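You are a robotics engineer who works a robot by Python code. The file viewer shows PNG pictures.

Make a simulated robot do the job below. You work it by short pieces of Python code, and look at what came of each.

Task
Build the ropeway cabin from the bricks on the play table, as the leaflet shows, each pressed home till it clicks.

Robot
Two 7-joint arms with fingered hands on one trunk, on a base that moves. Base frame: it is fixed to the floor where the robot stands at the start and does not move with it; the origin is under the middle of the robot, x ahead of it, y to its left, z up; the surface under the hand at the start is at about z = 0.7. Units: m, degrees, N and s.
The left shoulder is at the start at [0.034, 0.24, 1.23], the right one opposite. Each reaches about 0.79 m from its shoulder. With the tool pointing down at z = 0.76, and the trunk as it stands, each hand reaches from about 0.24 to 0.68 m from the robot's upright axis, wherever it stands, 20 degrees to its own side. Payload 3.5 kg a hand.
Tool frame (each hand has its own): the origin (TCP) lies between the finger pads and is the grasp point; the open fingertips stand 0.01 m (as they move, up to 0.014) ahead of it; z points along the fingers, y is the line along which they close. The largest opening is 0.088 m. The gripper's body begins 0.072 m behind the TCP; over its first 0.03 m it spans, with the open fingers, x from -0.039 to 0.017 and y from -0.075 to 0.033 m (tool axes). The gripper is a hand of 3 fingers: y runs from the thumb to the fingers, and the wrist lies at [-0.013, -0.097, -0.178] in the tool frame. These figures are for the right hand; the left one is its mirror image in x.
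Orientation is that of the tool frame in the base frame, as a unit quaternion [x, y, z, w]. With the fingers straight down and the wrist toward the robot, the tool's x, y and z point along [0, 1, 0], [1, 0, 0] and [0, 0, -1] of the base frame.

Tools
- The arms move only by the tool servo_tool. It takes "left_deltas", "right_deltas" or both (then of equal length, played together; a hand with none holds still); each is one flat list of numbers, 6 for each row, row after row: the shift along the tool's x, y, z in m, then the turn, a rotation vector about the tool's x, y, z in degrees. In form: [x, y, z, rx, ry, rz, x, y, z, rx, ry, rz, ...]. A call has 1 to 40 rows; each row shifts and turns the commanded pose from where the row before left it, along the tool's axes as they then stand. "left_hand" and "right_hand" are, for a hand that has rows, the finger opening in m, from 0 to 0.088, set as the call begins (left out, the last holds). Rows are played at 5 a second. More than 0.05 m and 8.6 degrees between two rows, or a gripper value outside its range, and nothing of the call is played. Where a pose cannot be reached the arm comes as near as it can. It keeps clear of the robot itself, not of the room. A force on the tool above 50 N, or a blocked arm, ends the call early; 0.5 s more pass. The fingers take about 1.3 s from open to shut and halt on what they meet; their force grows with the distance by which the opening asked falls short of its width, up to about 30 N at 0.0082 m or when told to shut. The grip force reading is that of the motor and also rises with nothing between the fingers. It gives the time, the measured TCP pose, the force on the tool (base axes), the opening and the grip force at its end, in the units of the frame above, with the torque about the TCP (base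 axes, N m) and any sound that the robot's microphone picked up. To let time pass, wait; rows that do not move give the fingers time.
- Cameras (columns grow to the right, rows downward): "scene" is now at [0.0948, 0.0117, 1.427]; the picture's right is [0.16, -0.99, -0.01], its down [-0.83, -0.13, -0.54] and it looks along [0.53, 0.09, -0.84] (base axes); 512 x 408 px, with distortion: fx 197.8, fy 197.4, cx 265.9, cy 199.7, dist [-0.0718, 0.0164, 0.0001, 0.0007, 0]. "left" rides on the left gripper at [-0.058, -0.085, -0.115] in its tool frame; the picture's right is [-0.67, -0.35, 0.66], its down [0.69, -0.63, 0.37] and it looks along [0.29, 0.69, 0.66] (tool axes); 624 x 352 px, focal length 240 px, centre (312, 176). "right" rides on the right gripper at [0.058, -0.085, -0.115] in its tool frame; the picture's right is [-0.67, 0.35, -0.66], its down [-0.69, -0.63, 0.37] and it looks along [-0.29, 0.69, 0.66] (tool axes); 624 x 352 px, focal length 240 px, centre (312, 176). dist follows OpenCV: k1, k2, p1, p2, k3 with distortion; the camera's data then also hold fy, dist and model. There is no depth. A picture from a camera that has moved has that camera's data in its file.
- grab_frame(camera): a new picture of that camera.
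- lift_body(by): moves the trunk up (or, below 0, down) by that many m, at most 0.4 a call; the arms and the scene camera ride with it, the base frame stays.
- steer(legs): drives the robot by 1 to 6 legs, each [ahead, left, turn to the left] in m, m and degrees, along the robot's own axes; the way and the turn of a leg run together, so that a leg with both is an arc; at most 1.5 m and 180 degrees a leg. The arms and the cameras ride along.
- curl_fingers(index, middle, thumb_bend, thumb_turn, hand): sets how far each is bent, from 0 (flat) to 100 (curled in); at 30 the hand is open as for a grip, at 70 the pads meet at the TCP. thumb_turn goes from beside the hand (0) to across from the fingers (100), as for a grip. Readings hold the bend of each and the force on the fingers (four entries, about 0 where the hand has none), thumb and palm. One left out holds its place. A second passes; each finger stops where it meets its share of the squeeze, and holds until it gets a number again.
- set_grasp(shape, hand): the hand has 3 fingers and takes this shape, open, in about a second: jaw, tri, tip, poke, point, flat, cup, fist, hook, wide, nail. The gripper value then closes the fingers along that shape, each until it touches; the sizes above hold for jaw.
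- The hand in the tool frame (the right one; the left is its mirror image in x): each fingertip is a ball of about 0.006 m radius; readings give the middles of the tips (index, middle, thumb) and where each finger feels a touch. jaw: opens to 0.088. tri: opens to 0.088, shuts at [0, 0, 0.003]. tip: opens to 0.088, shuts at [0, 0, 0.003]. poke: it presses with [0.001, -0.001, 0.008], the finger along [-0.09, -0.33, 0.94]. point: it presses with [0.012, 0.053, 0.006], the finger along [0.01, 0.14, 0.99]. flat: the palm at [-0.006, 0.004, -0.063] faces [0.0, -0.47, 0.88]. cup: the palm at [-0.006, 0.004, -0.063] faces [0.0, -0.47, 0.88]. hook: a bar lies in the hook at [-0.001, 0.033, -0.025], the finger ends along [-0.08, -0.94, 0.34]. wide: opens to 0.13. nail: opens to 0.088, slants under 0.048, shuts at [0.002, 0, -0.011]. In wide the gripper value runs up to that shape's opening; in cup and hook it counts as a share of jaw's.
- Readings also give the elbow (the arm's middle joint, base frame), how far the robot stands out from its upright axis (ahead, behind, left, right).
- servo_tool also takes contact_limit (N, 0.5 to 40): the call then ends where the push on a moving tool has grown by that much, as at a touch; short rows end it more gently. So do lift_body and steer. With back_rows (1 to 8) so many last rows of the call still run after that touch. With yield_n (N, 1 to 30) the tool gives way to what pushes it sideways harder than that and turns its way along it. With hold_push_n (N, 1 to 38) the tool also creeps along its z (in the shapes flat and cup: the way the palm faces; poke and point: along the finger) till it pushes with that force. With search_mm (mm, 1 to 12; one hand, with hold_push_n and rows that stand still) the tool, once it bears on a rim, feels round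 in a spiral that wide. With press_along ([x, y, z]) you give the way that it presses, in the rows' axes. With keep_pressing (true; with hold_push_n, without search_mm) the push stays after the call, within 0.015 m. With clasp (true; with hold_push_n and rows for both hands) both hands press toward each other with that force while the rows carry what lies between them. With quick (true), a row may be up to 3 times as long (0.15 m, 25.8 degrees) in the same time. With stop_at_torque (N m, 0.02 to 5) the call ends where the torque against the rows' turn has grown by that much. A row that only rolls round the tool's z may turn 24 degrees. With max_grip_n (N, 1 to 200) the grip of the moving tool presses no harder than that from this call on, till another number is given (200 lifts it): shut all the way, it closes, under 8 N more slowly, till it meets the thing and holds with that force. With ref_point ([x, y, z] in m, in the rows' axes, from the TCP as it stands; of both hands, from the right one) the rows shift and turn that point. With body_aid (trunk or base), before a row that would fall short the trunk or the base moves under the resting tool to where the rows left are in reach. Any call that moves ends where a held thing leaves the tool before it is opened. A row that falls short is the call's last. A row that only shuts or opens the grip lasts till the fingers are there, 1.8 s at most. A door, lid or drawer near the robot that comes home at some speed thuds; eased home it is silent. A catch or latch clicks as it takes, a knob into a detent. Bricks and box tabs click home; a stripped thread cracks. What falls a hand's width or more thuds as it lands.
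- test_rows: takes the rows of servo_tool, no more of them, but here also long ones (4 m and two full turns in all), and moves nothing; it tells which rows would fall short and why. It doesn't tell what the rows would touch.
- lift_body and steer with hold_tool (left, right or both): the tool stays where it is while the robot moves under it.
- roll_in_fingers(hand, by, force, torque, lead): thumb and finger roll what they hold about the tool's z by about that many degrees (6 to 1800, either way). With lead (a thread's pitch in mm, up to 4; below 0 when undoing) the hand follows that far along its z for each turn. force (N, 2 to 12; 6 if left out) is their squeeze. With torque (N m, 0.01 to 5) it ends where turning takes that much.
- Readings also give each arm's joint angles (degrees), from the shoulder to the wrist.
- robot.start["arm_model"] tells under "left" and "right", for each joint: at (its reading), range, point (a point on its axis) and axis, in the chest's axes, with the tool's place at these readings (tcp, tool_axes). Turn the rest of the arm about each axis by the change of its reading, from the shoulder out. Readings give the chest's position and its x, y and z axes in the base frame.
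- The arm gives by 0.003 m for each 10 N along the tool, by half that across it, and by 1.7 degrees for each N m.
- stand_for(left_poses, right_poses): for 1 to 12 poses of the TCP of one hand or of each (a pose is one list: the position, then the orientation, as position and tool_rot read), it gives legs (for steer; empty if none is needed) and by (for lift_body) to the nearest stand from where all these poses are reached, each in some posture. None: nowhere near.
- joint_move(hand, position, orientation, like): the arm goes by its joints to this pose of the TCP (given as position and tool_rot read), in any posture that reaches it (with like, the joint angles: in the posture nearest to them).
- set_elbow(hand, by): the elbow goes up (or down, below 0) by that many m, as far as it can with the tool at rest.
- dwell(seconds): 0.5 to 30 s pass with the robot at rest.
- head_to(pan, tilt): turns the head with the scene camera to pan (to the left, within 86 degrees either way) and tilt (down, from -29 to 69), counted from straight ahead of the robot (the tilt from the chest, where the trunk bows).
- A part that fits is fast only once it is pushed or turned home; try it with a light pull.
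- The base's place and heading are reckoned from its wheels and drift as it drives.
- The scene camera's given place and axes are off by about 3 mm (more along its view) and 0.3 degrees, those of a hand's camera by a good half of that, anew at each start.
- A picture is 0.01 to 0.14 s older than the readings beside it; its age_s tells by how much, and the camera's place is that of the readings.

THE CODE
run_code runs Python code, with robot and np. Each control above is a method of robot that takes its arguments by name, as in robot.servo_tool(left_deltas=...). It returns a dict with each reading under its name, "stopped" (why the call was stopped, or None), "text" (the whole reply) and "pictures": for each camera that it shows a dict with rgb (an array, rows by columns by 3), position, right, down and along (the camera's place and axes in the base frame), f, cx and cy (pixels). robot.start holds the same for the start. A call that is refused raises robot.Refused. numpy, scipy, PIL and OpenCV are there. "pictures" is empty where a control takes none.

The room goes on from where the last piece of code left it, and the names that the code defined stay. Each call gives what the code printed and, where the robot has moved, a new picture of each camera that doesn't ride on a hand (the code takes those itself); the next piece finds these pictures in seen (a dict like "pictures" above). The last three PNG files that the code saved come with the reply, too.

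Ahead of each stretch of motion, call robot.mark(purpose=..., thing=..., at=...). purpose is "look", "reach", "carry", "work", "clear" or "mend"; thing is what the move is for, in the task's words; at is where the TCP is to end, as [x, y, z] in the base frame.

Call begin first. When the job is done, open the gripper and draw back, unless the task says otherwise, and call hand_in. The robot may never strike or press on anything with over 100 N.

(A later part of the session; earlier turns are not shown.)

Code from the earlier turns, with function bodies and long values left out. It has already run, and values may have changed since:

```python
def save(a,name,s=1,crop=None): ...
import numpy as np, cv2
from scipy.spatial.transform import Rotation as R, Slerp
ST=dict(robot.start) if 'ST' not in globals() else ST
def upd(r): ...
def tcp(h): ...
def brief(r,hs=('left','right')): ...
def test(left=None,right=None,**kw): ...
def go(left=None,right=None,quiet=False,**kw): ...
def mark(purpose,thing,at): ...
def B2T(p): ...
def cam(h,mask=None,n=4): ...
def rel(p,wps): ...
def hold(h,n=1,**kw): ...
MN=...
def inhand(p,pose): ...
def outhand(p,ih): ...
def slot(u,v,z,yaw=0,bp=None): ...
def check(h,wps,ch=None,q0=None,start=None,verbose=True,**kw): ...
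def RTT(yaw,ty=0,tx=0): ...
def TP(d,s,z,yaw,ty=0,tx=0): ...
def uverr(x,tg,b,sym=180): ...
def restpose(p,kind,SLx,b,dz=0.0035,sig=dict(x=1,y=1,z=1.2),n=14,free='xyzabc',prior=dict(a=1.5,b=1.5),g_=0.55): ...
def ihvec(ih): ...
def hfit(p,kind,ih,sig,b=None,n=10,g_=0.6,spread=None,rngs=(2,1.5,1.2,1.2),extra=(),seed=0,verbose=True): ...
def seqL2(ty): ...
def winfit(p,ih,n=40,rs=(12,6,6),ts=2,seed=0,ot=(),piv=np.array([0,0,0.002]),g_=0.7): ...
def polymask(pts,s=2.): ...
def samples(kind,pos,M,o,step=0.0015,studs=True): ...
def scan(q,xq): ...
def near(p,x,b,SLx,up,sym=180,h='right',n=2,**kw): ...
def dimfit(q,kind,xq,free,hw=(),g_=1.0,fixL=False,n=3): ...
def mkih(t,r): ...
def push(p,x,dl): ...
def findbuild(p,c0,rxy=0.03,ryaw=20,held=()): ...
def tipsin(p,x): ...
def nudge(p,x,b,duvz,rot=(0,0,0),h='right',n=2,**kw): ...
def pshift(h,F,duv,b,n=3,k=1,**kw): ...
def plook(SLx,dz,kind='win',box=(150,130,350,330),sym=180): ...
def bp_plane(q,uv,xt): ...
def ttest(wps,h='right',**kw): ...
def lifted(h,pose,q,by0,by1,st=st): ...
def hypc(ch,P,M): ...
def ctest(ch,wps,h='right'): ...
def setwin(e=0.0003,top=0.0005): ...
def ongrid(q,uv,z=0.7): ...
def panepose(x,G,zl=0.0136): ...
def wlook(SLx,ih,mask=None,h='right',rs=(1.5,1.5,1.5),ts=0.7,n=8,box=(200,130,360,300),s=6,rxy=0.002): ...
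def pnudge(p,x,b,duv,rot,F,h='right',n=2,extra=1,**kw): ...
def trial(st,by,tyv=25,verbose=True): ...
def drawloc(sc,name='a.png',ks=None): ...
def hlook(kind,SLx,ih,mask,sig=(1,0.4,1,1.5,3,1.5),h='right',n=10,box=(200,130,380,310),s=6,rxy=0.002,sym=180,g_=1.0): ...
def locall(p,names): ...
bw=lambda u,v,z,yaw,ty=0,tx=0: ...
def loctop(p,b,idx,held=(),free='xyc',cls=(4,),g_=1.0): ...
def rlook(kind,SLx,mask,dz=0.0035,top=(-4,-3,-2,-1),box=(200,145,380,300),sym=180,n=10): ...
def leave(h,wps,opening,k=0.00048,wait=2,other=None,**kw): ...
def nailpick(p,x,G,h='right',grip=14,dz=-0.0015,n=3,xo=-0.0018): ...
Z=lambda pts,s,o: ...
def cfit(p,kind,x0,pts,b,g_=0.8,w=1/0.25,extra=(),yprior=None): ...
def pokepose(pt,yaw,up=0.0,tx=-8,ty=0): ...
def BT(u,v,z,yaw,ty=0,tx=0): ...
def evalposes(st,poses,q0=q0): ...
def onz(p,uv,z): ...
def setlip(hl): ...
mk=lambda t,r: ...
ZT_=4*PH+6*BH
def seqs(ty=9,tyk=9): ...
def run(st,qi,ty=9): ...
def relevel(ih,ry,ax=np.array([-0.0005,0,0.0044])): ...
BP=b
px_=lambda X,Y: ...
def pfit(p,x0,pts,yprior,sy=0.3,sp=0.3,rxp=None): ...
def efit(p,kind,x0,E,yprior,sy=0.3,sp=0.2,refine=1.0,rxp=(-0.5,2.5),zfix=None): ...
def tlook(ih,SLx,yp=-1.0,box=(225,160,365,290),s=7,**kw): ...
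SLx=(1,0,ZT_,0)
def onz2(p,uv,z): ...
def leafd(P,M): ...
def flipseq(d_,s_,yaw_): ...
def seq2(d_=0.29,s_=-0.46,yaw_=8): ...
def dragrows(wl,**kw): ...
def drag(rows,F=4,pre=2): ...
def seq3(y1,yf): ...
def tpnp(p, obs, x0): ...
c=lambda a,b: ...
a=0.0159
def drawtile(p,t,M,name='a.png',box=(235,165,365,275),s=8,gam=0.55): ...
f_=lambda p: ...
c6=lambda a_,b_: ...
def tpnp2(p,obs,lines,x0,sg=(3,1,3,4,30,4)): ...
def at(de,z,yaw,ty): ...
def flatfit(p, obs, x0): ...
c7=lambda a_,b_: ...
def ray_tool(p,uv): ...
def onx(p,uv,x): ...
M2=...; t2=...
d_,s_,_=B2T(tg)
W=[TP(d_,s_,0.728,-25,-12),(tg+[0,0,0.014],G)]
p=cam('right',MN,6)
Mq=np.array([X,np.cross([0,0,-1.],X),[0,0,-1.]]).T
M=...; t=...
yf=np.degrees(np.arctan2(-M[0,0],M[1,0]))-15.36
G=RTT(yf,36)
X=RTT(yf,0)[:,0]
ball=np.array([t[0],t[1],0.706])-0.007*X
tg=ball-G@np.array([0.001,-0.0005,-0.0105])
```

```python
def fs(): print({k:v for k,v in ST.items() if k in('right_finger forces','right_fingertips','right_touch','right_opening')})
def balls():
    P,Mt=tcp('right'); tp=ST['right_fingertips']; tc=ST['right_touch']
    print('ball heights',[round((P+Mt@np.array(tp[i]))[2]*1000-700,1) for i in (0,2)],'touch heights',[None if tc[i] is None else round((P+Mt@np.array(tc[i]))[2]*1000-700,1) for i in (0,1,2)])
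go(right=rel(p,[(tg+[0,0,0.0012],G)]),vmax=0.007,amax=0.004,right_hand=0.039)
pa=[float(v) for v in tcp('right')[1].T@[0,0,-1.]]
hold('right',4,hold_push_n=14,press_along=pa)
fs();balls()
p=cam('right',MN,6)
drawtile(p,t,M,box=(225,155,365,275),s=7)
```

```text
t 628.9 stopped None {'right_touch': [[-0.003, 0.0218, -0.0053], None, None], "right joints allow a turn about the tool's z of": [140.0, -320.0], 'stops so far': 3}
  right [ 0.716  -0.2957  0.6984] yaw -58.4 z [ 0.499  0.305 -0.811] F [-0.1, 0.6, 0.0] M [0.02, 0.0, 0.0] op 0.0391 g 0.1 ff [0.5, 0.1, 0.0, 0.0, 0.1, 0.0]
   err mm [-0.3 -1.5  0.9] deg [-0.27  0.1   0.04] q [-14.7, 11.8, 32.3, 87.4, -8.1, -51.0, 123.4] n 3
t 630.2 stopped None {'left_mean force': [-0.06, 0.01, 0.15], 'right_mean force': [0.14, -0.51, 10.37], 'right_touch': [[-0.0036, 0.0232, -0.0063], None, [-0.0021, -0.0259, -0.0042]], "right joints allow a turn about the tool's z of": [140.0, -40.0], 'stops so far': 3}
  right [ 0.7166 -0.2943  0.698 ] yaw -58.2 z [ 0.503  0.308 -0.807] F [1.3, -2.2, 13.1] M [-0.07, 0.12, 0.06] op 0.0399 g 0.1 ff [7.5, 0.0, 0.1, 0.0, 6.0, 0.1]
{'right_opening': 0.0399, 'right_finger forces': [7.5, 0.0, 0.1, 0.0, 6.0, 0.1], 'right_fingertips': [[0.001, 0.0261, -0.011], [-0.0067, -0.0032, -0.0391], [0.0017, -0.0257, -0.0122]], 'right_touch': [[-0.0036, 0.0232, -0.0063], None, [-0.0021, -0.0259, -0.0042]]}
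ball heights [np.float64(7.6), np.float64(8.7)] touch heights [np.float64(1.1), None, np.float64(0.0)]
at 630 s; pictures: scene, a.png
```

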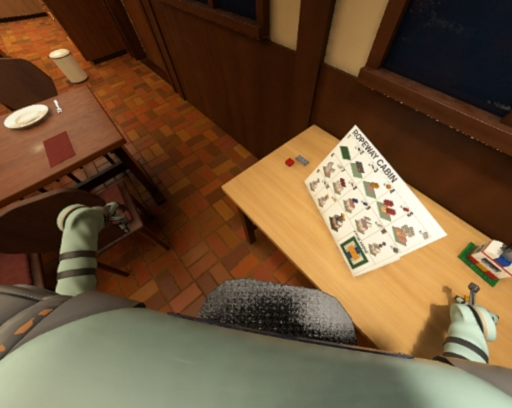

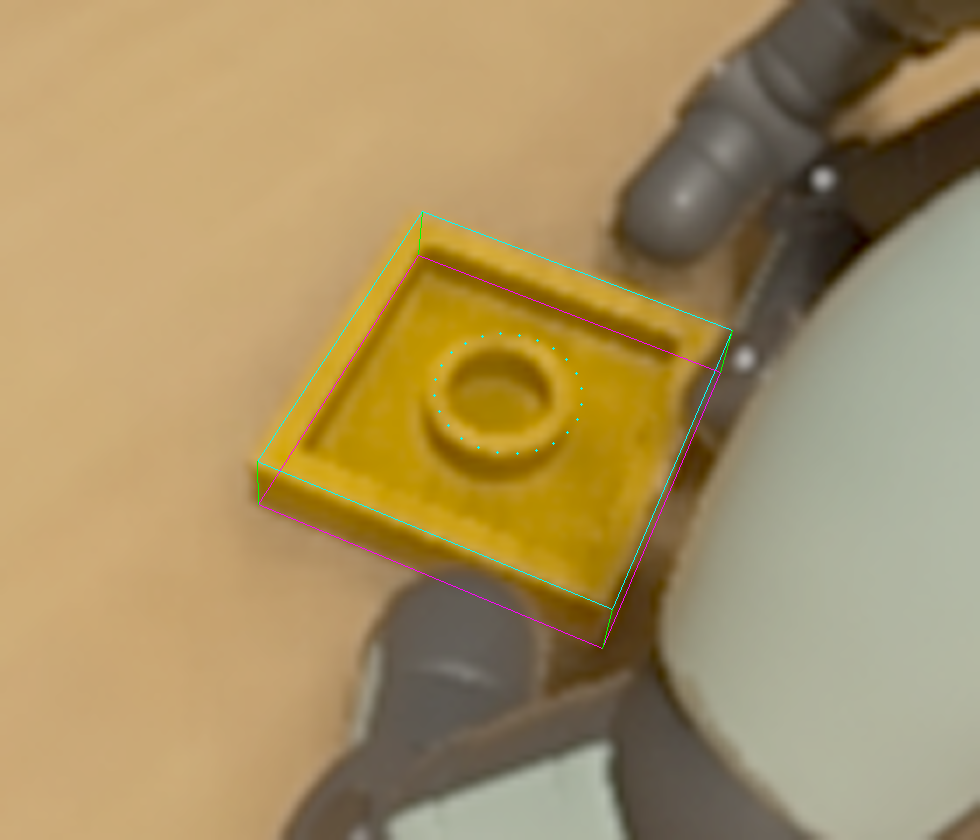

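```python
hold('right',4,hold_push_n=12,press_along=pa,max_grip_n=12,right_hand=0.0)
fs();balls()
p1=cam('right',MN,4)
drawtile(p1,t,M,name='b.png',box=(225,155,365,275),s=7)
```

```text
t 631.5 stopped None {'left_mean force': [-0.23, 0.05, -0.11], 'right_mean force': [-0.15, -1.1, 11.58], 'right_touch': [[-0.0004, 0.0161, -0.0083], None, [-0.0001, -0.0197, -0.0075]], "right joints allow a turn about the tool's z of": [140.0, -40.0], 'stops so far': 3}
  right [ 0.7153 -0.2953  0.6951] yaw -58.4 z [ 0.502  0.308 -0.808] F [-1.3, 0.3, 10.1] M [0.06, 0.05, 0.06] op 0.0284 g 12.4 ff [11.6, 0.1, 0.0, 0.1, 13.0, 0.0]
{'right_opening': 0.0284, 'right_finger forces': [11.6, 0.1, 0.0, 0.1, 13.0, 0.0], 'right_fingertips': [[0.0017, 0.0176, -0.0115], [-0.0075, -0.0033, -0.0424], [0.003, -0.0213, -0.0128]], 'right_touch': [[-0.0004, 0.0161, -0.0083], None, [-0.0001, -0.0197, -0.0075]]}
ball heights [np.float64(5.4), np.float64(7.2)] touch heights [np.float64(1.6), None, np.float64(1.1)]
at 631 s; pictures: scene, b.png
```

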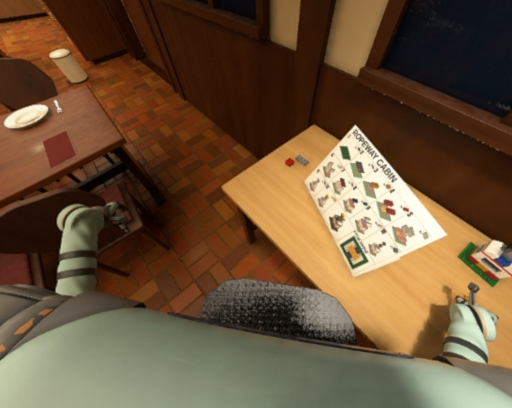

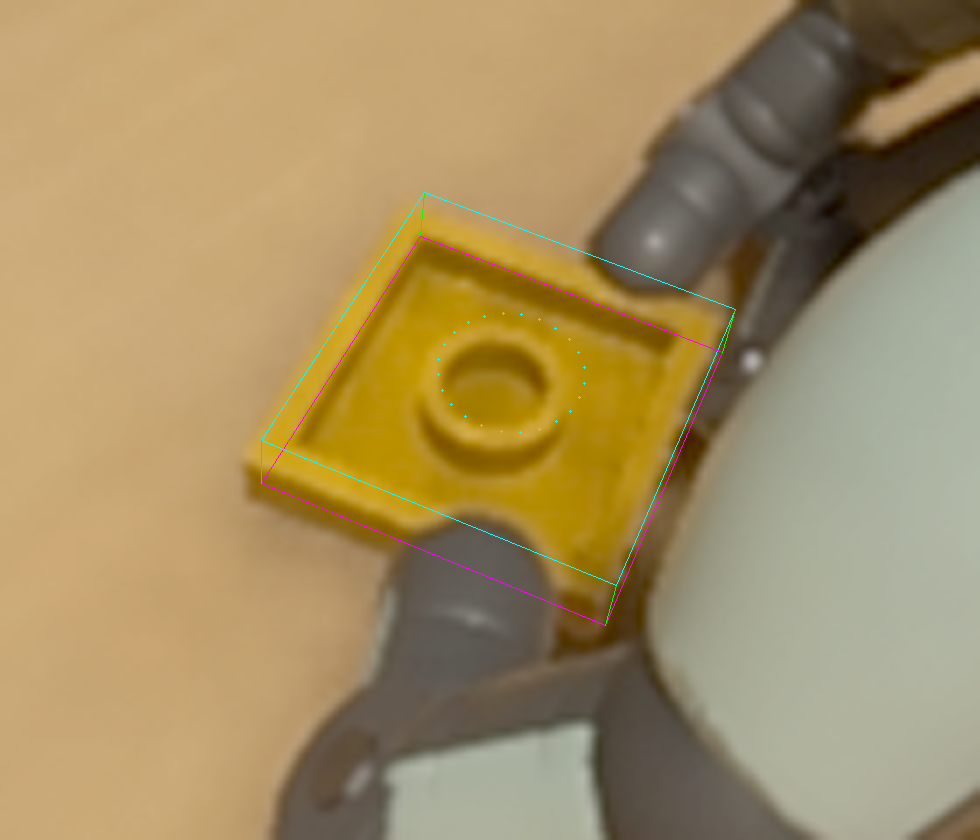

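```python
P0,M0=tcp('right')
dl=M0.T@np.array([0,0,0.002])
r=robot.servo_tool(right_deltas=[float(v) for v in (list(dl)+[0,0,0])*4],max_grip_n=7)
upd(r);brief(r,('right',));fs();balls()
p=cam('right',MN,4)
Mi=R.from_rotvec(np.radians([0,-36,0])).as_matrix()
ihA=inhand(p1,(t,M))
drawtile(p,*outhand(p,ihA),box=(225,155,365,275),s=7)
```

```text
t 632.8 stopped None {'right_touch': [[0.0009, 0.0151, -0.0104], None, [-0.0004, -0.017, -0.0078]], "right joints allow a turn about the tool's z of": [140.0, -320.0], 'stops so far': 3}
  right [ 0.7159 -0.2943  0.6996] yaw -58.6 z [ 0.499  0.305 -0.811] F [-0.2, 0.2, -1.1] M [0.02, 0.0, -0.04] op 0.0266 g 3.5 ff [4.0, 0.1, 0.0, 0.1, 3.6, 0.0]
{'right_opening': 0.0266, 'right_finger forces': [4.0, 0.1, 0.0, 0.1, 3.6, 0.0], 'right_fingertips': [[0.0014, 0.0188, -0.0098], [-0.0068, -0.0021, -0.0478], [0.0006, -0.0208, -0.0114]], 'right_touch': [[0.0009, 0.0151, -0.0104], None, [-0.0004, -0.017, -0.0078]]}
ball heights [np.float64(8.4), np.float64(9.2)] touch heights [np.float64(8.6), None, np.float64(5.7)]
at 633 s; pictures: scene, a.png
```

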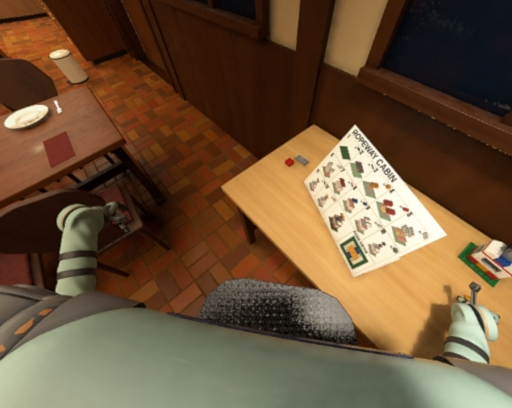

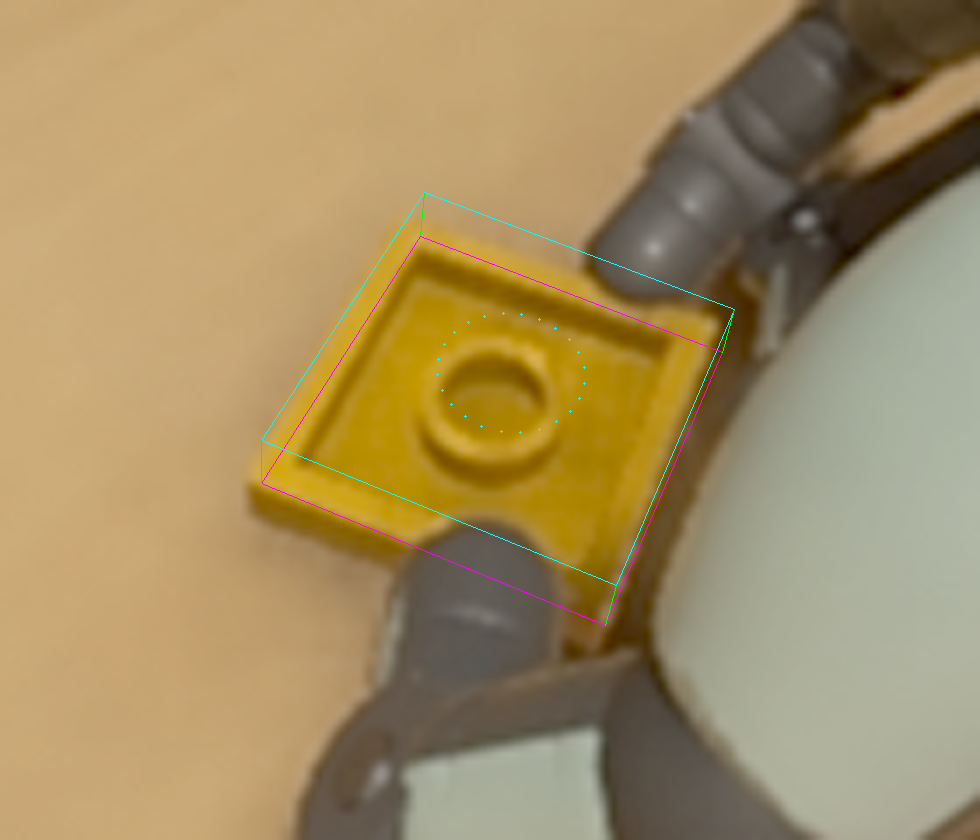

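```python
P0,M0=tcp('right'); d_,s_,_=B2T(P0)
W=[TP(d_,s_,0.706,yf+8,27),TP(d_,s_,0.715,-45,0),TP(d_,s_,0.7205,-15,-30),TP(d_,s_,0.7205,5,-52)]
check('right',W)
mark('mend','yellow tile (turn it over on its edge)',W[-1][0])
go(right=W,amax=0.008,wmax=8)
fs();balls()
p1=cam('right',MN,3)
drawtile(p1,*outhand(p1,ihA),name='b.png',box=(225,155,365,275),s=7)
if ST['right_finger forces'][0]>1.5 and ST['right_opening']>0.02:
    P1,M1=tcp('right')
    e=-M1[:,2].copy(); e[2]=0; e/=np.linalg.norm(e)
    dl=M1.T@(e*0.012/5)
    rows=[0.]*18+(list(dl)+[0,0,0])*5
    r=robot.servo_tool(right_deltas=[float(v) for v in rows],hold_push_n=4,press_along=[float(v) for v in M1.T@[0,0,-1.]])
    upd(r);brief(r,('right',));fs();balls()
p=cam('right',MN,4)
drawtile(p,*outhand(p,ihA),box=(225,155,365,275),s=7)
```

```text
check right ikerr 0.0002 {'leaf': (0.105, 'fore'), 'table': (0.012, 'cam'), 'sill': (0.284, 'wr'), 'wall': (0.259, 'palm')} q [-13.  43.  -9.  86.   1. -83.  68.] elbow [ 0.006 -0.492  0.984]
t 637.3 stopped None {'right_touch': [[0.0015, 0.014, -0.009], None, [-0.0001, -0.017, -0.0038]], "right joints allow a turn about the tool's z of": [100.0, -150.0], 'stops so far': 3}
  right [ 0.7161 -0.2942  0.7191] yaw 20.2 z [ 0.276 -0.74  -0.613] F [0.0, -1.2, 0.3] M [0.0, 0.0, -0.01] op 0.0242 g 3.3 ff [3.4, 0.0, 0.1, 0.0, 3.5, 0.0]
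   err mm [ 0.2  0.1 -1.4] deg [-0.02 -0.43 -0.21] q [-13.0, 42.9, -8.9, 86.5, -0.1, -83.2, 68.6] n 20
{'right_opening': 0.0242, 'right_finger forces': [3.4, 0.0, 0.1, 0.0, 3.5, 0.0], 'right_fingertips': [[0.0011, 0.0174, -0.0097], [-0.0066, -0.0026, -0.0445], [0.0022, -0.0211, -0.011]], 'right_touch': [[0.0015, 0.014, -0.009], None, [-0.0001, -0.017, -0.0038]]}
ball heights [np.float64(24.3), np.float64(24.0)] touch heights [np.float64(23.5), None, np.float64(21.4)]
t 639.2 stopped None {'right_touch': [[0.0002, 0.0145, -0.0087], None, [-0.0012, -0.0172, -0.0052]], "right joints allow a turn about the tool's z of": [90.0, -150.0], 'stops so far': 3}
  right [ 0.7128 -0.2847  0.7164] yaw 19.9 z [ 0.272 -0.741 -0.614] F [-0.4, 0.0, 1.4] M [-0.01, -0.01, -0.03] op 0.024 g 2.7 ff [3.3, 0.0, 0.0, 0.1, 4.3, 0.0]
{'right_opening': 0.024, 'right_finger forces': [3.3, 0.0, 0.0, 0.1, 4.3, 0.0], 'right_fingertips': [[0.0011, 0.0174, -0.0097], [-0.0066, -0.0026, -0.0445], [0.0022, -0.0211, -0.011]], 'right_touch': [[0.0002, 0.0145, -0.0087], None, [-0.0012, -0.0172, -0.0052]]}
ball heights [np.float64(21.6), np.float64(21.3)] touch heights [np.float64(21.7), None, np.float64(20.4)]
at 639 s; pictures: scene, b.png, a.png
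```

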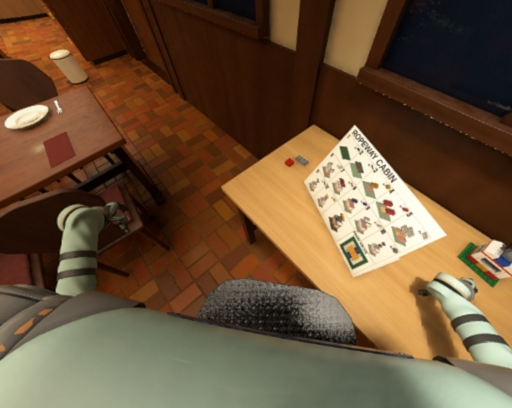

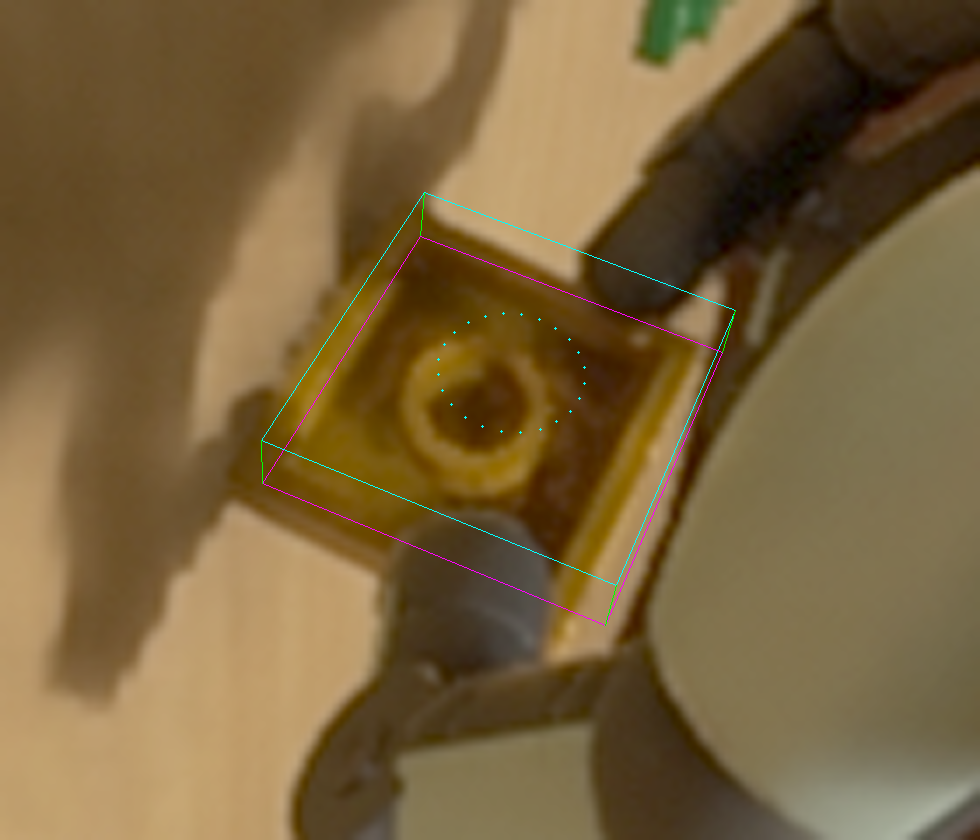

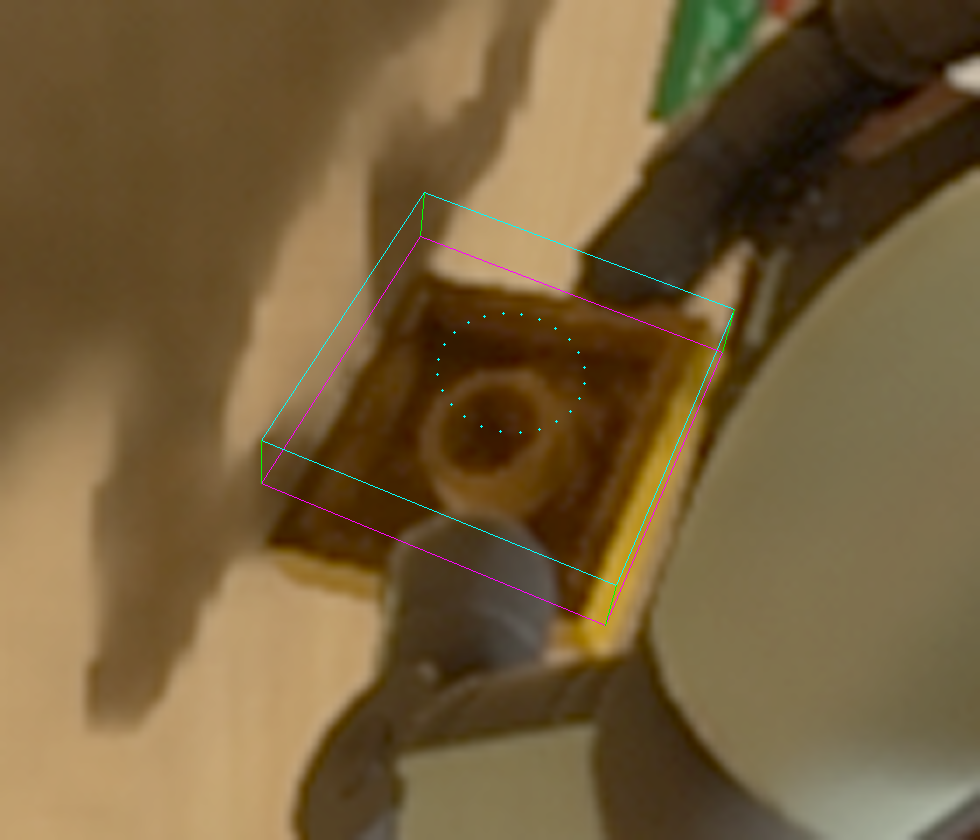

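```python
t3,M3=tpnp2(p,[((a,a,0),c7(415,278)),((-a,a,0),c7(708,325)),((a,-a,0),c7(263,545)),((-a,-a,0),c7(578,625)),((0,0,0),c7(490,440))],[],np.array([3,-1,0,-3,-55,0.]),sg=(4,1.5,5,5,30,5))
drawtile(p,t3,M3,box=(225,155,365,275),s=7)
check('right',[tcp('right')])
```

```text
[  2.6   0.2   0.7  -7.  -56.2  -0.8] [ 0.5  0.5 -0.1  0.5 -0.4  0.6  0.3  0.5 -0.3 -2.  -0.1  0.8  0.1 -0.8
 -0.  -0.2]
tilt 108.44457434282938 low 0.6990420535989836
check right ikerr 0.0001 {'leaf': (0.096, 'fore'), 'table': (0.007, 'cam'), 'sill': (0.32, 'wr'), 'wall': (0.269, 'palm')} q [-11.  41. -10.  85.  -1. -84.  68.] elbow [ 0.005 -0.484  0.976]
at 639 s; pictures: a.png
```

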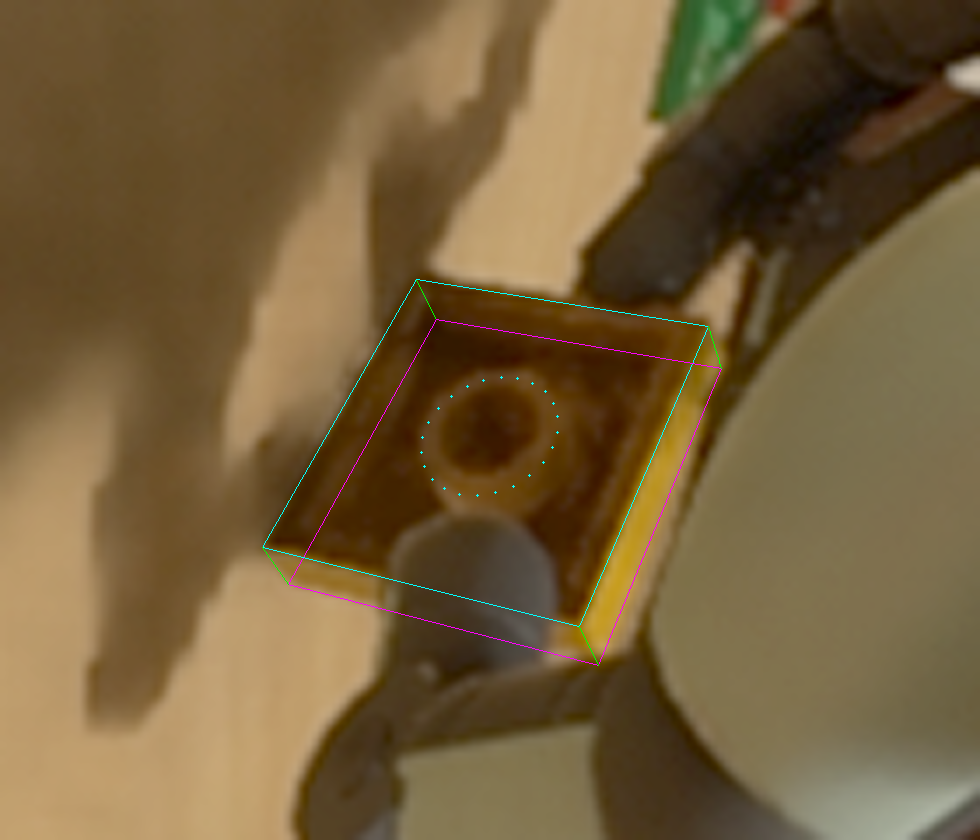

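```python
P1,M1=tcp('right')
mark('mend','yellow tile (let it topple smooth side up)',P1+e*0.007)
dl=M1.T@(e*0.0022)
r=robot.servo_tool(right_deltas=[float(v) for v in (list(dl)+[0,0,0])*2],hold_push_n=2.5,press_along=[float(v) for v in M1.T@[0,0,-1.]])
upd(r);brief(r,('right',));fs();balls()
P1,M1=tcp('right')
dl=M1.T@(e*0.001+[0,0,0.0003])
r=robot.servo_tool(right_deltas=[float(v) for v in (list(dl)+[0,0,0])*3],right_hand=0.045)
upd(r);brief(r,('right',));fs();print(r.get('heard'))
p=cam('right',MN,4)
save(f_(p),'a.png',4,(190,120,410,310))
```

```text
t 640.3 stopped stopped in row 2 (right hand): the held thing left the tool; the commanded pose is now the measured one {"right joints allow a turn about the tool's z of": [90.0, -150.0], 'stops so far': 3, 'stopped in row 2 (right hand)': 'the held thing left the tool; the commanded pose is now the measured one'}
  right [ 0.7123 -0.2807  0.7147] yaw 19.9 z [ 0.272 -0.741 -0.614] F [0.5, 0.8, 0.0] M [0.03, 0.04, 0.03] op 0.0135 g 0.1 ff [0.0, 0.1, 0.1, 0.0, 0.0, 0.1]
{'right_opening': 0.0135, 'right_finger forces': [0.0, 0.1, 0.1, 0.0, 0.0, 0.1], 'right_fingertips': [[0.0021, 0.0098, -0.0105], [-0.007, -0.0032, -0.0399], [0.0024, -0.0155, -0.012]], 'right_touch': [[0.0002, 0.0145, -0.0087], None, [-0.0012, -0.0172, -0.0052]]}
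ball heights [np.float64(19.6), np.float64(20.1)] touch heights [np.float64(20.0), None, np.float64(18.7)]
t 641.5 stopped None {"right joints allow a turn about the tool's z of": [90.0, -150.0], 'stops so far': 3}
  right [ 0.7103 -0.2789  0.7156] yaw 20.1 z [ 0.273 -0.74  -0.615] F [0.1, -0.4, -0.3] M [0.0, 0.01, -0.03] op 0.0436 g 0.1 ff [0.0, 0.0, 0.0, 0.0, 0.1, 0.0]
{'right_opening': 0.0436, 'right_finger forces': [0.0, 0.0, 0.0, 0.0, 0.1, 0.0], 'right_fingertips': [[0.0001, 0.0288, -0.0121], [-0.007, -0.0032, -0.0399], [-0.0003, -0.0292, -0.0115]], 'right_touch': [[0.0002, 0.0145, -0.0087], None, [-0.0012, -0.0172, -0.0052]]}
None
at 641 s; pictures: scene, a.png
```

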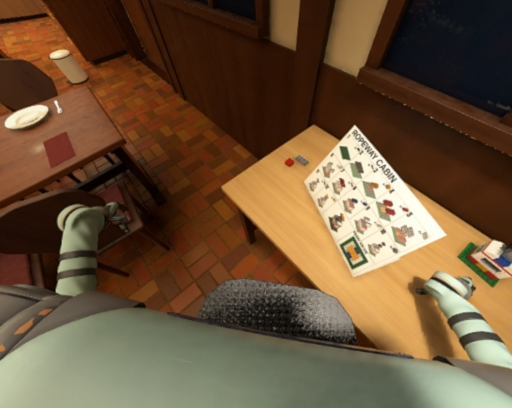

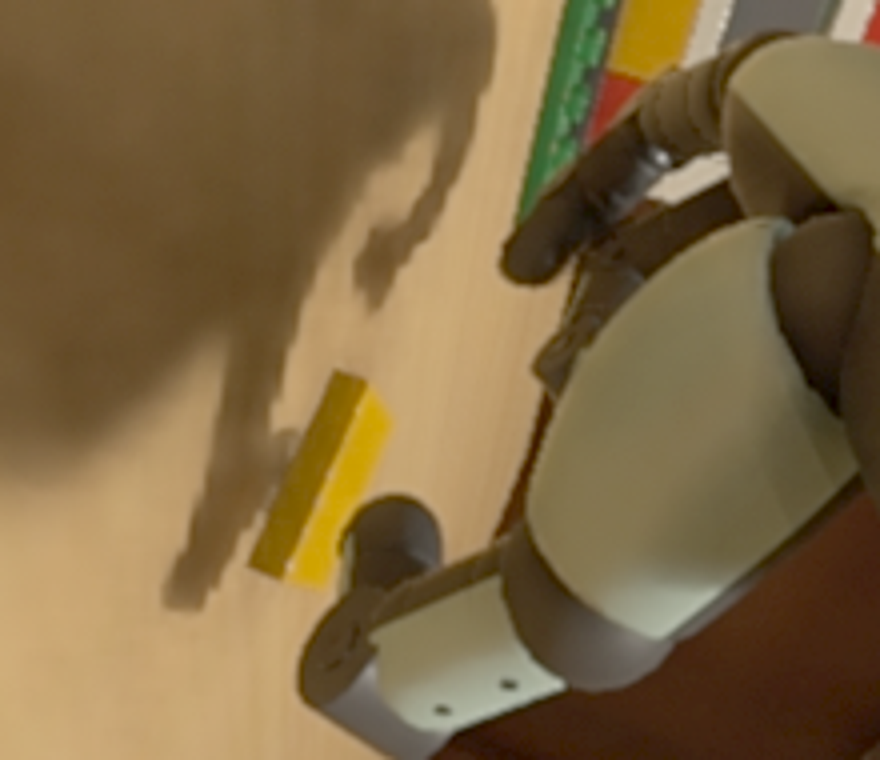

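```python
p=cam('right',MN,8)
c4=lambda a_,b_:((a_/4+190-0.5),(b_/4+120-0.5))
t,M=flatfit(p,[((a,a,0),c4(368,380)),((a,a,0.0064),c4(336,370)),((a,-a,0.0064),c4(249,565)),((a,-a,0),c4(284,578)),((-a,a,0),c4(393,420)),((-a,-a,0),c4(322,592))],np.array([0.72,-0.32,20.]))
drawtile(p,t,M,box=(235,195,315,285),s=10,gam=0.8)
save(p['rgb'],'b.png',10,(235,195,315,285))
print(B2T(t))
```

```text
[ 0.7044 -0.2973 43.3108] [ 1.4 -0.4  0.  -1.4 -1.2  0.3  0.   1.3  1.5  0.6  1.3  0.6]
[ 0.30548692 -0.47326675  0.7064    ]
at 641 s; pictures: a.png, b.png
```

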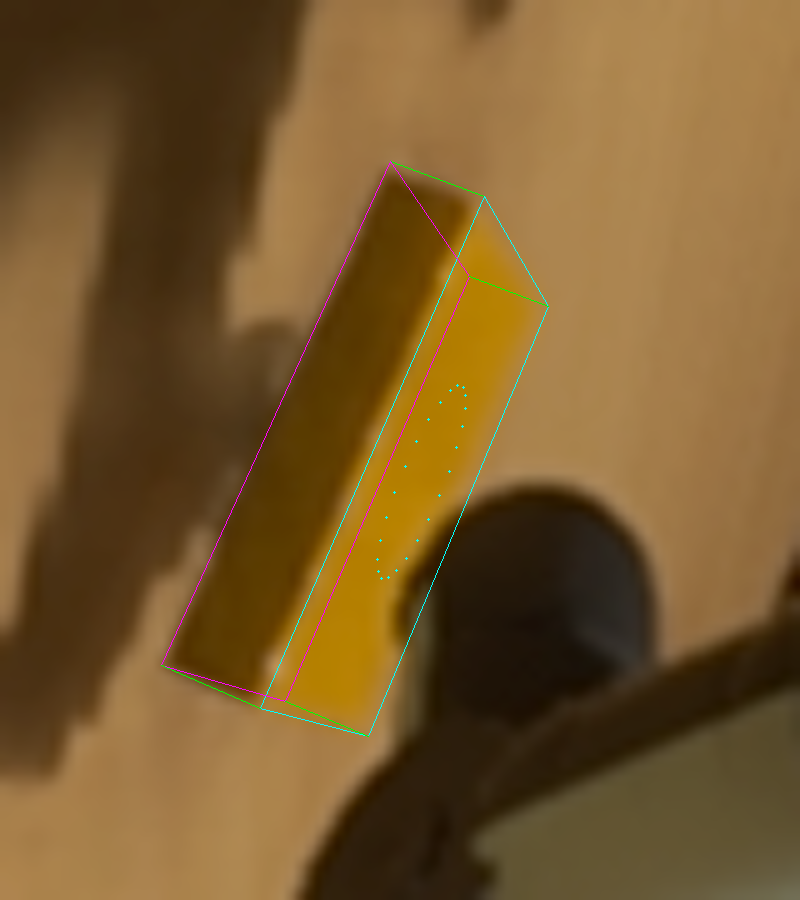

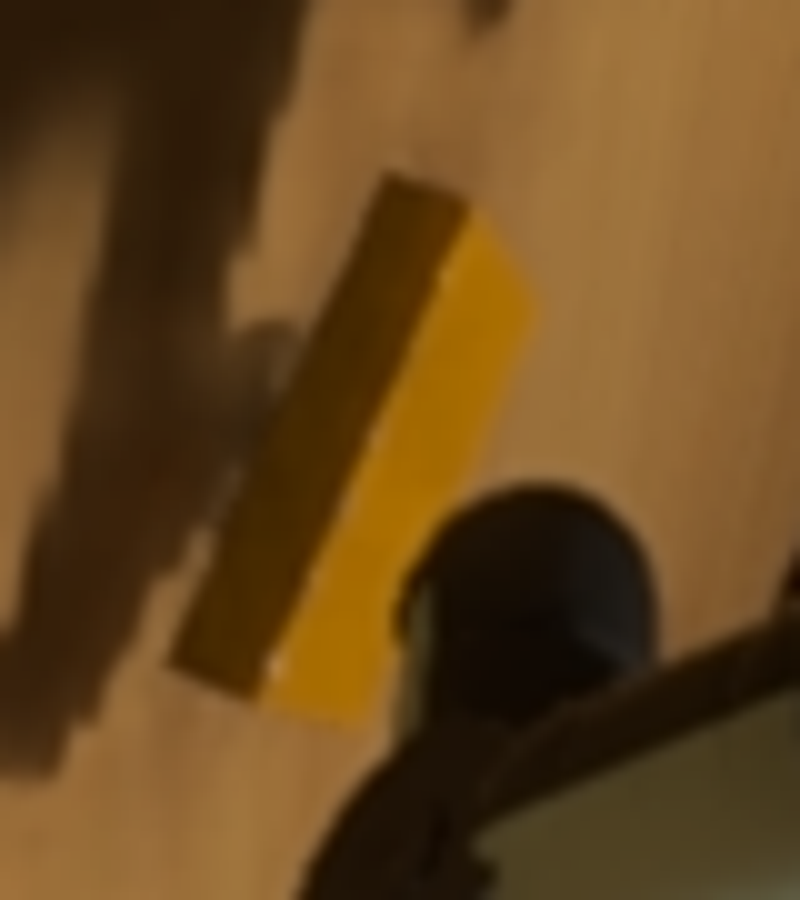

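```python
yf=43.3-90-15.36
G=RTT(yf,25); X=RTT(yf,0)[:,0]
ball=np.array([t[0]+0.001,t[1]-0.002,0.706])
tg=ball-G@np.array([0.001,-0.0005,-0.0105])
d_,s_,_=B2T(tg)
W=[TP(d_+0.004,s_+0.008,0.724,-22,-18),(tg+[0,0,0.014],G)]
mark('reach','yellow tile',tg)
check('right',W)
go(right=W,right_hand=0.044)
p=cam('right',MN,6)
Mq=np.array([X,np.cross([0,0,-1.],X),[0,0,-1.]]).T
drawtile(p,t,Mq,box=(225,155,365,275),s=7,gam=0.8)
save(p['rgb'],'b.png',7,(225,155,365,275))
```

```text
check right ikerr 0.0001 {'leaf': (0.091, 'fore'), 'table': (0.01, 'cam'), 'sill': (0.285, 'wr'), 'wall': (0.263, 'palm')} q [-18.  19.  29.  91.   9. -59. 108.] elbow [-0.09  -0.448  0.937]
t 645.0 stopped None {"right joints allow a turn about the tool's z of": [140.0, -330.0], 'stops so far': 3}
  right [ 0.7073 -0.296   0.7102] yaw -46.5 z [ 0.305  0.294 -0.906] F [0.0, 0.3, -0.5] M [0.02, 0.02, 0.01] op 0.0443 g 0.1 ff [0.0, 0.1, 0.1, 0.0, 0.0, 0.0]
   err mm [-1.   1.2  0.1] deg [0.2  0.09 0.15] q [-18.9, 18.1, 29.1, 92.3, 9.2, -58.6, 107.2] n 16
at 645 s; pictures: scene, a.png, b.png
```

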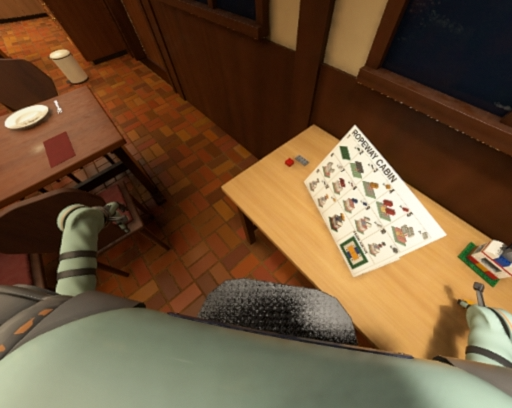

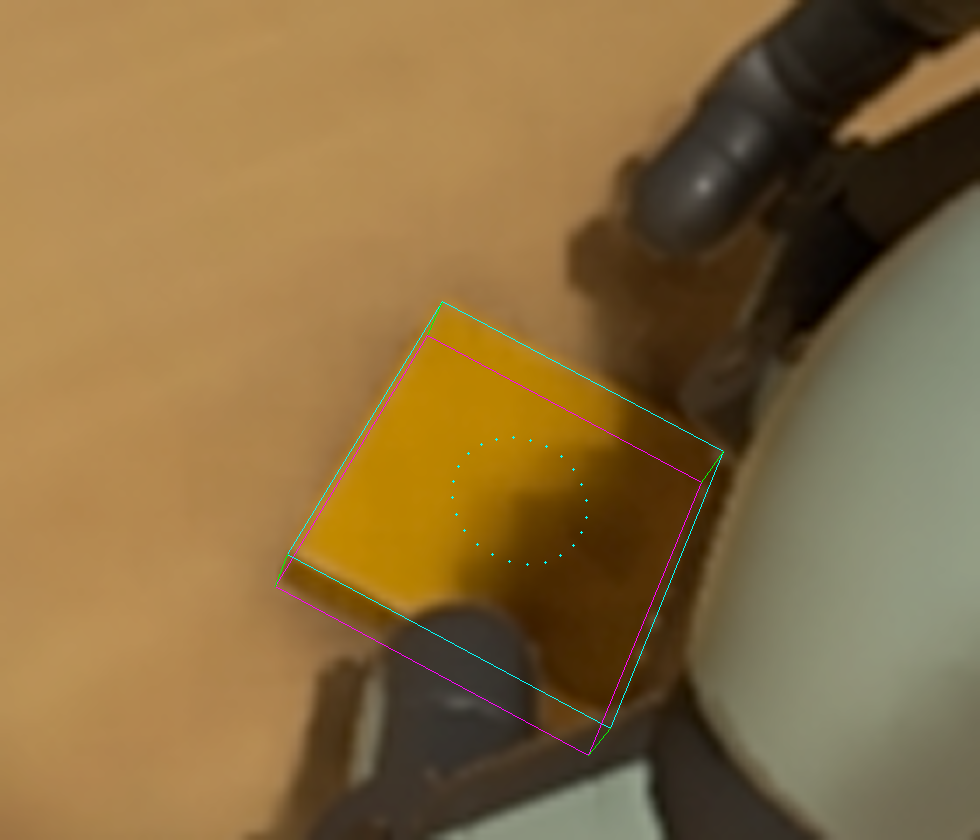

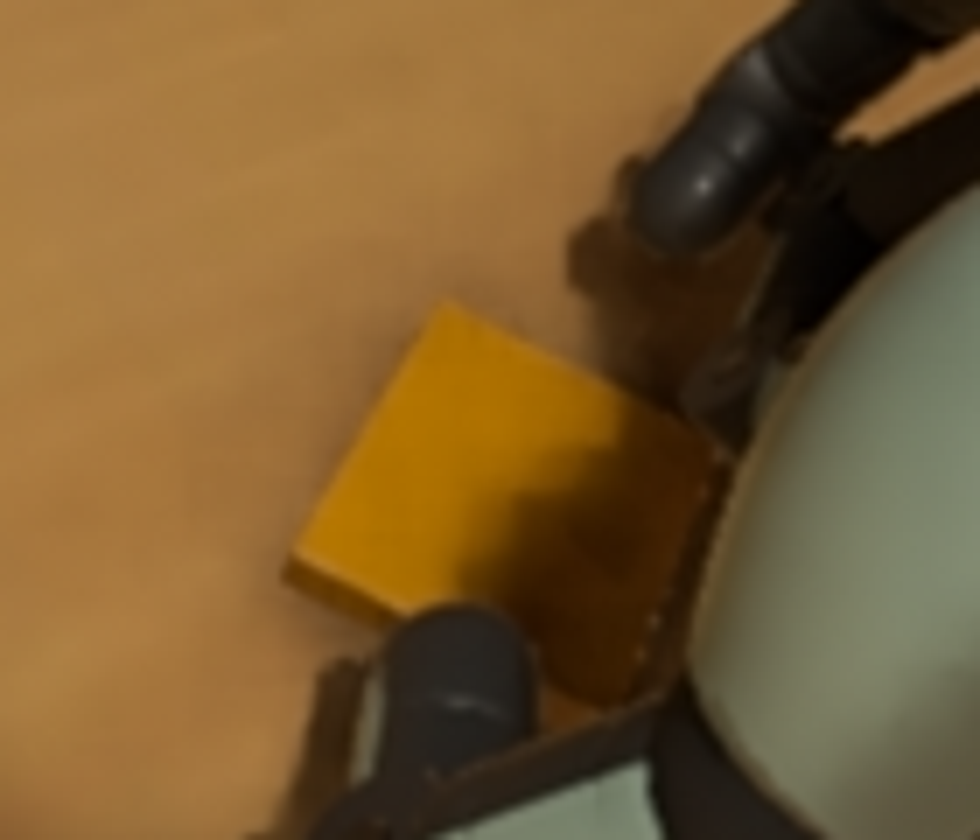

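```python
t,M=flatfit(p,[((a,a,0),c7(448,296)),((-a,a,0),c7(722,447)),((a,-a,0),c7(293,549)),((a,-a,0.0064),c7(281,577))],np.array([0.705,-0.297,-46.]))
yf=np.degrees(np.arctan2(-M[0,0],M[1,0]))-15.36
G=RTT(yf,25); X=RTT(yf,0)[:,0]
ball=np.array([t[0],t[1],0.706])
tg=ball-G@np.array([0.001,-0.0005,-0.0105])
d_,s_,_=B2T(tg)
print(yf,tg,BP,SLx,ZT_)
WC=[TP(d_,s_,0.74,yf,25),TP(0.39,-0.44,0.862,-35,24),BT(1.2,0,ZT_+0.014,-90,23.5)]
print([B2T(w[0]).round(3) for w in WC], B2T(slot(*SLx)[0]))
check('right',WC)
check('right',WC+[BT(1,0,ZT_,-90,23.5)])
print(test(right=WC+[BT(1,0,ZT_,-90,23.5)])['text'])
save(p['rgb'],'a.png',2)
```

```text
[  0.7048  -0.2979 -46.83  ] [-0.3 -0.   0.6 -0.1 -0.1 -0.3 -0.2  0.3]
-62.18997671373359 [ 0.70774443 -0.29585532  0.69606115] (array([ 0.86748002, -0.23274476,  0.7       ]), array([[-0.13484154, -0.99086718,  0.        ],
       [ 0.99086718, -0.13484154,  0.        ],
       [ 0.        ,  0.        ,  1.        ]])) (1, 0, 0.1408, 0) 0.1408
[array([ 0.309, -0.473,  0.74 ]), array([ 0.39 , -0.44 ,  0.862]), array([ 0.482, -0.435,  0.855])] [ 0.48196301 -0.43835289  0.8408    ]
check right ikerr 0.0002 {'leaf': (0.145, 'cam'), 'table': (0.069, 'wr'), 'sill': (0.095, 'wr'), 'wall': (0.103, 'palm')} q [ -2.  59.  19.  62.  86. -52.  27.] elbow [ 0.091 -0.502  1.052]
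check right ikerr 0.0003 {'leaf': (0.145, 'cam'), 'table': (0.069, 'wr'), 'sill': (0.098, 'wr'), 'wall': (0.103, 'palm')} q [ -1.  58.  19.  59.  87. -50.  24.] elbow [ 0.092 -0.497  1.047]
11 rows: every row is in reach
right fingertips at the last pose, as now bent (base frame): [[0.894, -0.219, 0.851], [0.866, -0.24, 0.875], [0.839, -0.226, 0.852]]
every row is in reach
right fingertips at the last pose, as now bent (base frame): [[0.894, -0.219, 0.851], [0.866, -0.24, 0.875], [0.839, -0.226, 0.852]]
at 645 s; pictures: scene, a.png
```

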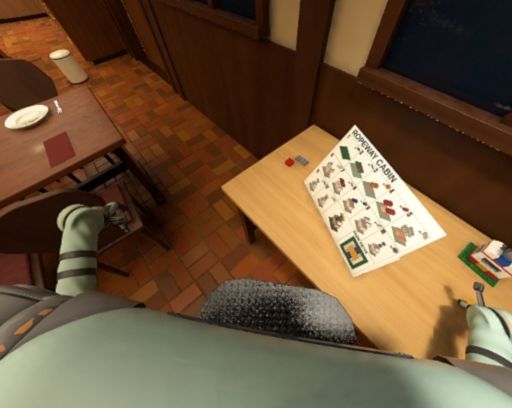

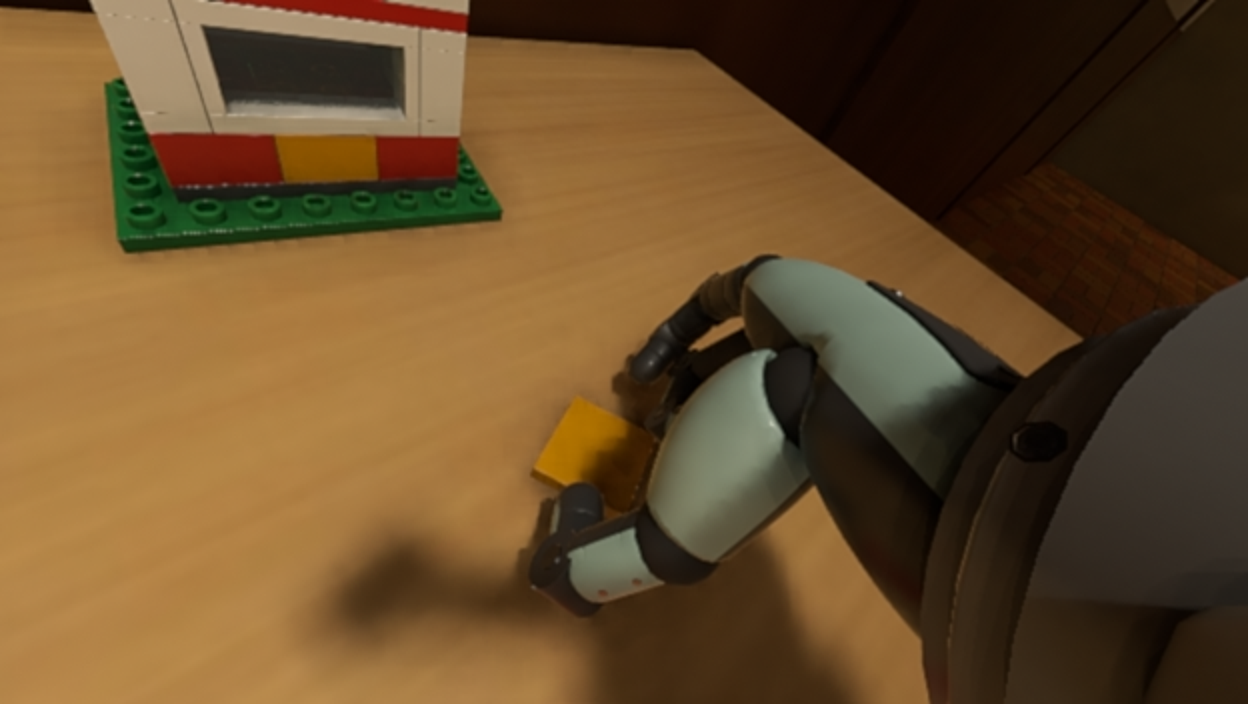

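```python
mark('reach','yellow tile',tg)
go(right=rel(p,[(tg+[0,0,0.0015],G)]),vmax=0.007,amax=0.004,right_hand=0.040)
pa=[float(v) for v in tcp('right')[1].T@[0,0,-1.]]
hold('right',3,hold_push_n=10,press_along=pa)
fs();balls()
hold('right',4,hold_push_n=10,press_along=pa,max_grip_n=12,right_hand=0.0)
fs();balls()
p1=cam('right',MN,3)
if min(ST['right_finger forces'][0],ST['right_finger forces'][4])>7 and 0.024<ST['right_opening']<0.031:
    P0,M0=tcp('right')
    mark('carry','yellow tile',slot(*SLx)[0])
    dl=M0.T@np.array([0,0,0.0022])
    r=robot.servo_tool(right_deltas=[float(v) for v in (list(dl)+[0,0,0])*4],max_grip_n=7)
    upd(r);brief(r,('right',));fs();balls()
p=cam('right',MN,4)
ihA=inhand(p1,(t,M))
drawtile(p1,t,M,name='b.png',box=(225,155,365,275),s=7,gam=0.7)
drawtile(p,*outhand(p,ihA),box=(225,155,365,275),s=7,gam=0.7)
```

```text
t 646.2 stopped None {'right_touch': [None, None, [-0.0024, -0.0223, -0.0046]], "right joints allow a turn about the tool's z of": [140.0, -330.0], 'stops so far': 3}
  right [ 0.7084 -0.2966  0.6963] yaw -47.0 z [ 0.315  0.288 -0.905] F [-0.1, -1.2, 1.7] M [0.03, 0.01, 0.04] op 0.0414 g 0.0 ff [0.0, 0.1, 0.0, 0.1, 1.6, 0.0]
   err mm [ 0.3 -0.8  0. ] deg [-0.1  -0.36 -0.15] q [-17.7, 17.5, 28.9, 89.1, 5.9, -55.7, 107.9] n 4
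t 647.2 stopped None {'left_mean force': [0.41, -0.07, 0.27], 'right_mean force': [-0.84, -0.07, 6.8], 'right_touch': [[-0.0026, 0.0236, -0.0049], None, [-0.0012, -0.0223, -0.0058]], "right joints allow a turn about the tool's z of": [140.0, -330.0], 'stops so far': 3}
  right [ 0.7086 -0.2971  0.6958] yaw -46.9 z [ 0.317  0.287 -0.904] F [-1.5, -0.2, 10.2] M [-0.05, 0.05, -0.01] op 0.0406 g 0.1 ff [4.5, 0.1, 0.0, 0.0, 4.9, 0.1]
{'right_opening': 0.0406, 'right_finger forces': [4.5, 0.1, 0.0, 0.0, 4.9, 0.1], 'right_fingertips': [[0.0007, 0.0257, -0.011], [-0.0068, -0.0026, -0.0388], [0.0018, -0.0271, -0.0122]], 'right_touch': [[-0.0026, 0.0236, -0.0049], None, [-0.0012, -0.0223, -0.0058]]}
ball heights [np.float64(6.2), np.float64(7.4)] touch heights [np.float64(-0.7), None, np.float64(0.4)]
t 648.5 stopped None {'left_mean force': [0.01, 0.11, -0.22], 'right_mean force': [-1.41, 0.66, 8.69], 'right_touch': [[-0.0007, 0.0143, -0.0079], None, [0.0002, -0.0192, -0.0062]], "right joints allow a turn about the tool's z of": [140.0, -330.0], 'stops so far': 3}
  right [ 0.7074 -0.2963  0.695 ] yaw -46.9 z [ 0.314  0.29  -0.904] F [-2.1, 1.1, 10.1] M [0.09, 0.11, 0.06] op 0.0279 g 11.5 ff [12.3, 0.1, 0.1, 0.0, 16.8, 0.0]
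{'right_opening': 0.0279, 'right_finger forces': [12.3, 0.1, 0.1, 0.0, 16.8, 0.0], 'right_fingertips': [[0.002, 0.0183, -0.0103], [-0.0067, -0.0028, -0.0425], [0.0025, -0.0215, -0.0116]], 'right_touch': [[-0.0007, 0.0143, -0.0079], None, [0.0002, -0.0192, -0.0062]]}
ball heights [np.float64(5.2), np.float64(6.5)] touch heights [np.float64(1.9), None, np.float64(0.6)]
t 649.8 stopped None {'right_touch': [[-0.0006, 0.014, -0.0079], None, [0.0002, -0.0176, -0.0053]], "right joints allow a turn about the tool's z of": [140.0, -330.0], 'stops so far': 3}
  right [ 0.7093 -0.2967  0.6993] yaw -47.0 z [ 0.315  0.286 -0.905] F [-0.6, 0.3, 0.5] M [-0.02, 0.02, -0.01] op 0.0258 g 3.5 ff [3.9, 0.1, 0.1, 0.0, 3.8, 0.0]
{'right_opening': 0.0258, 'right_finger forces': [3.9, 0.1, 0.1, 0.0, 3.8, 0.0], 'right_fingertips': [[0.0008, 0.0183, -0.0092], [-0.0071, -0.0034, -0.0469], [0.0007, -0.0219, -0.0112]], 'right_touch': [[-0.0006, 0.014, -0.0079], None, [0.0002, -0.0176, -0.0053]]}
ball heights [np.float64(8.1), np.float64(9.6)] touch heights [np.float64(6.3), None, np.float64(4.1)]
at 650 s; pictures: scene, b.png, a.png
```

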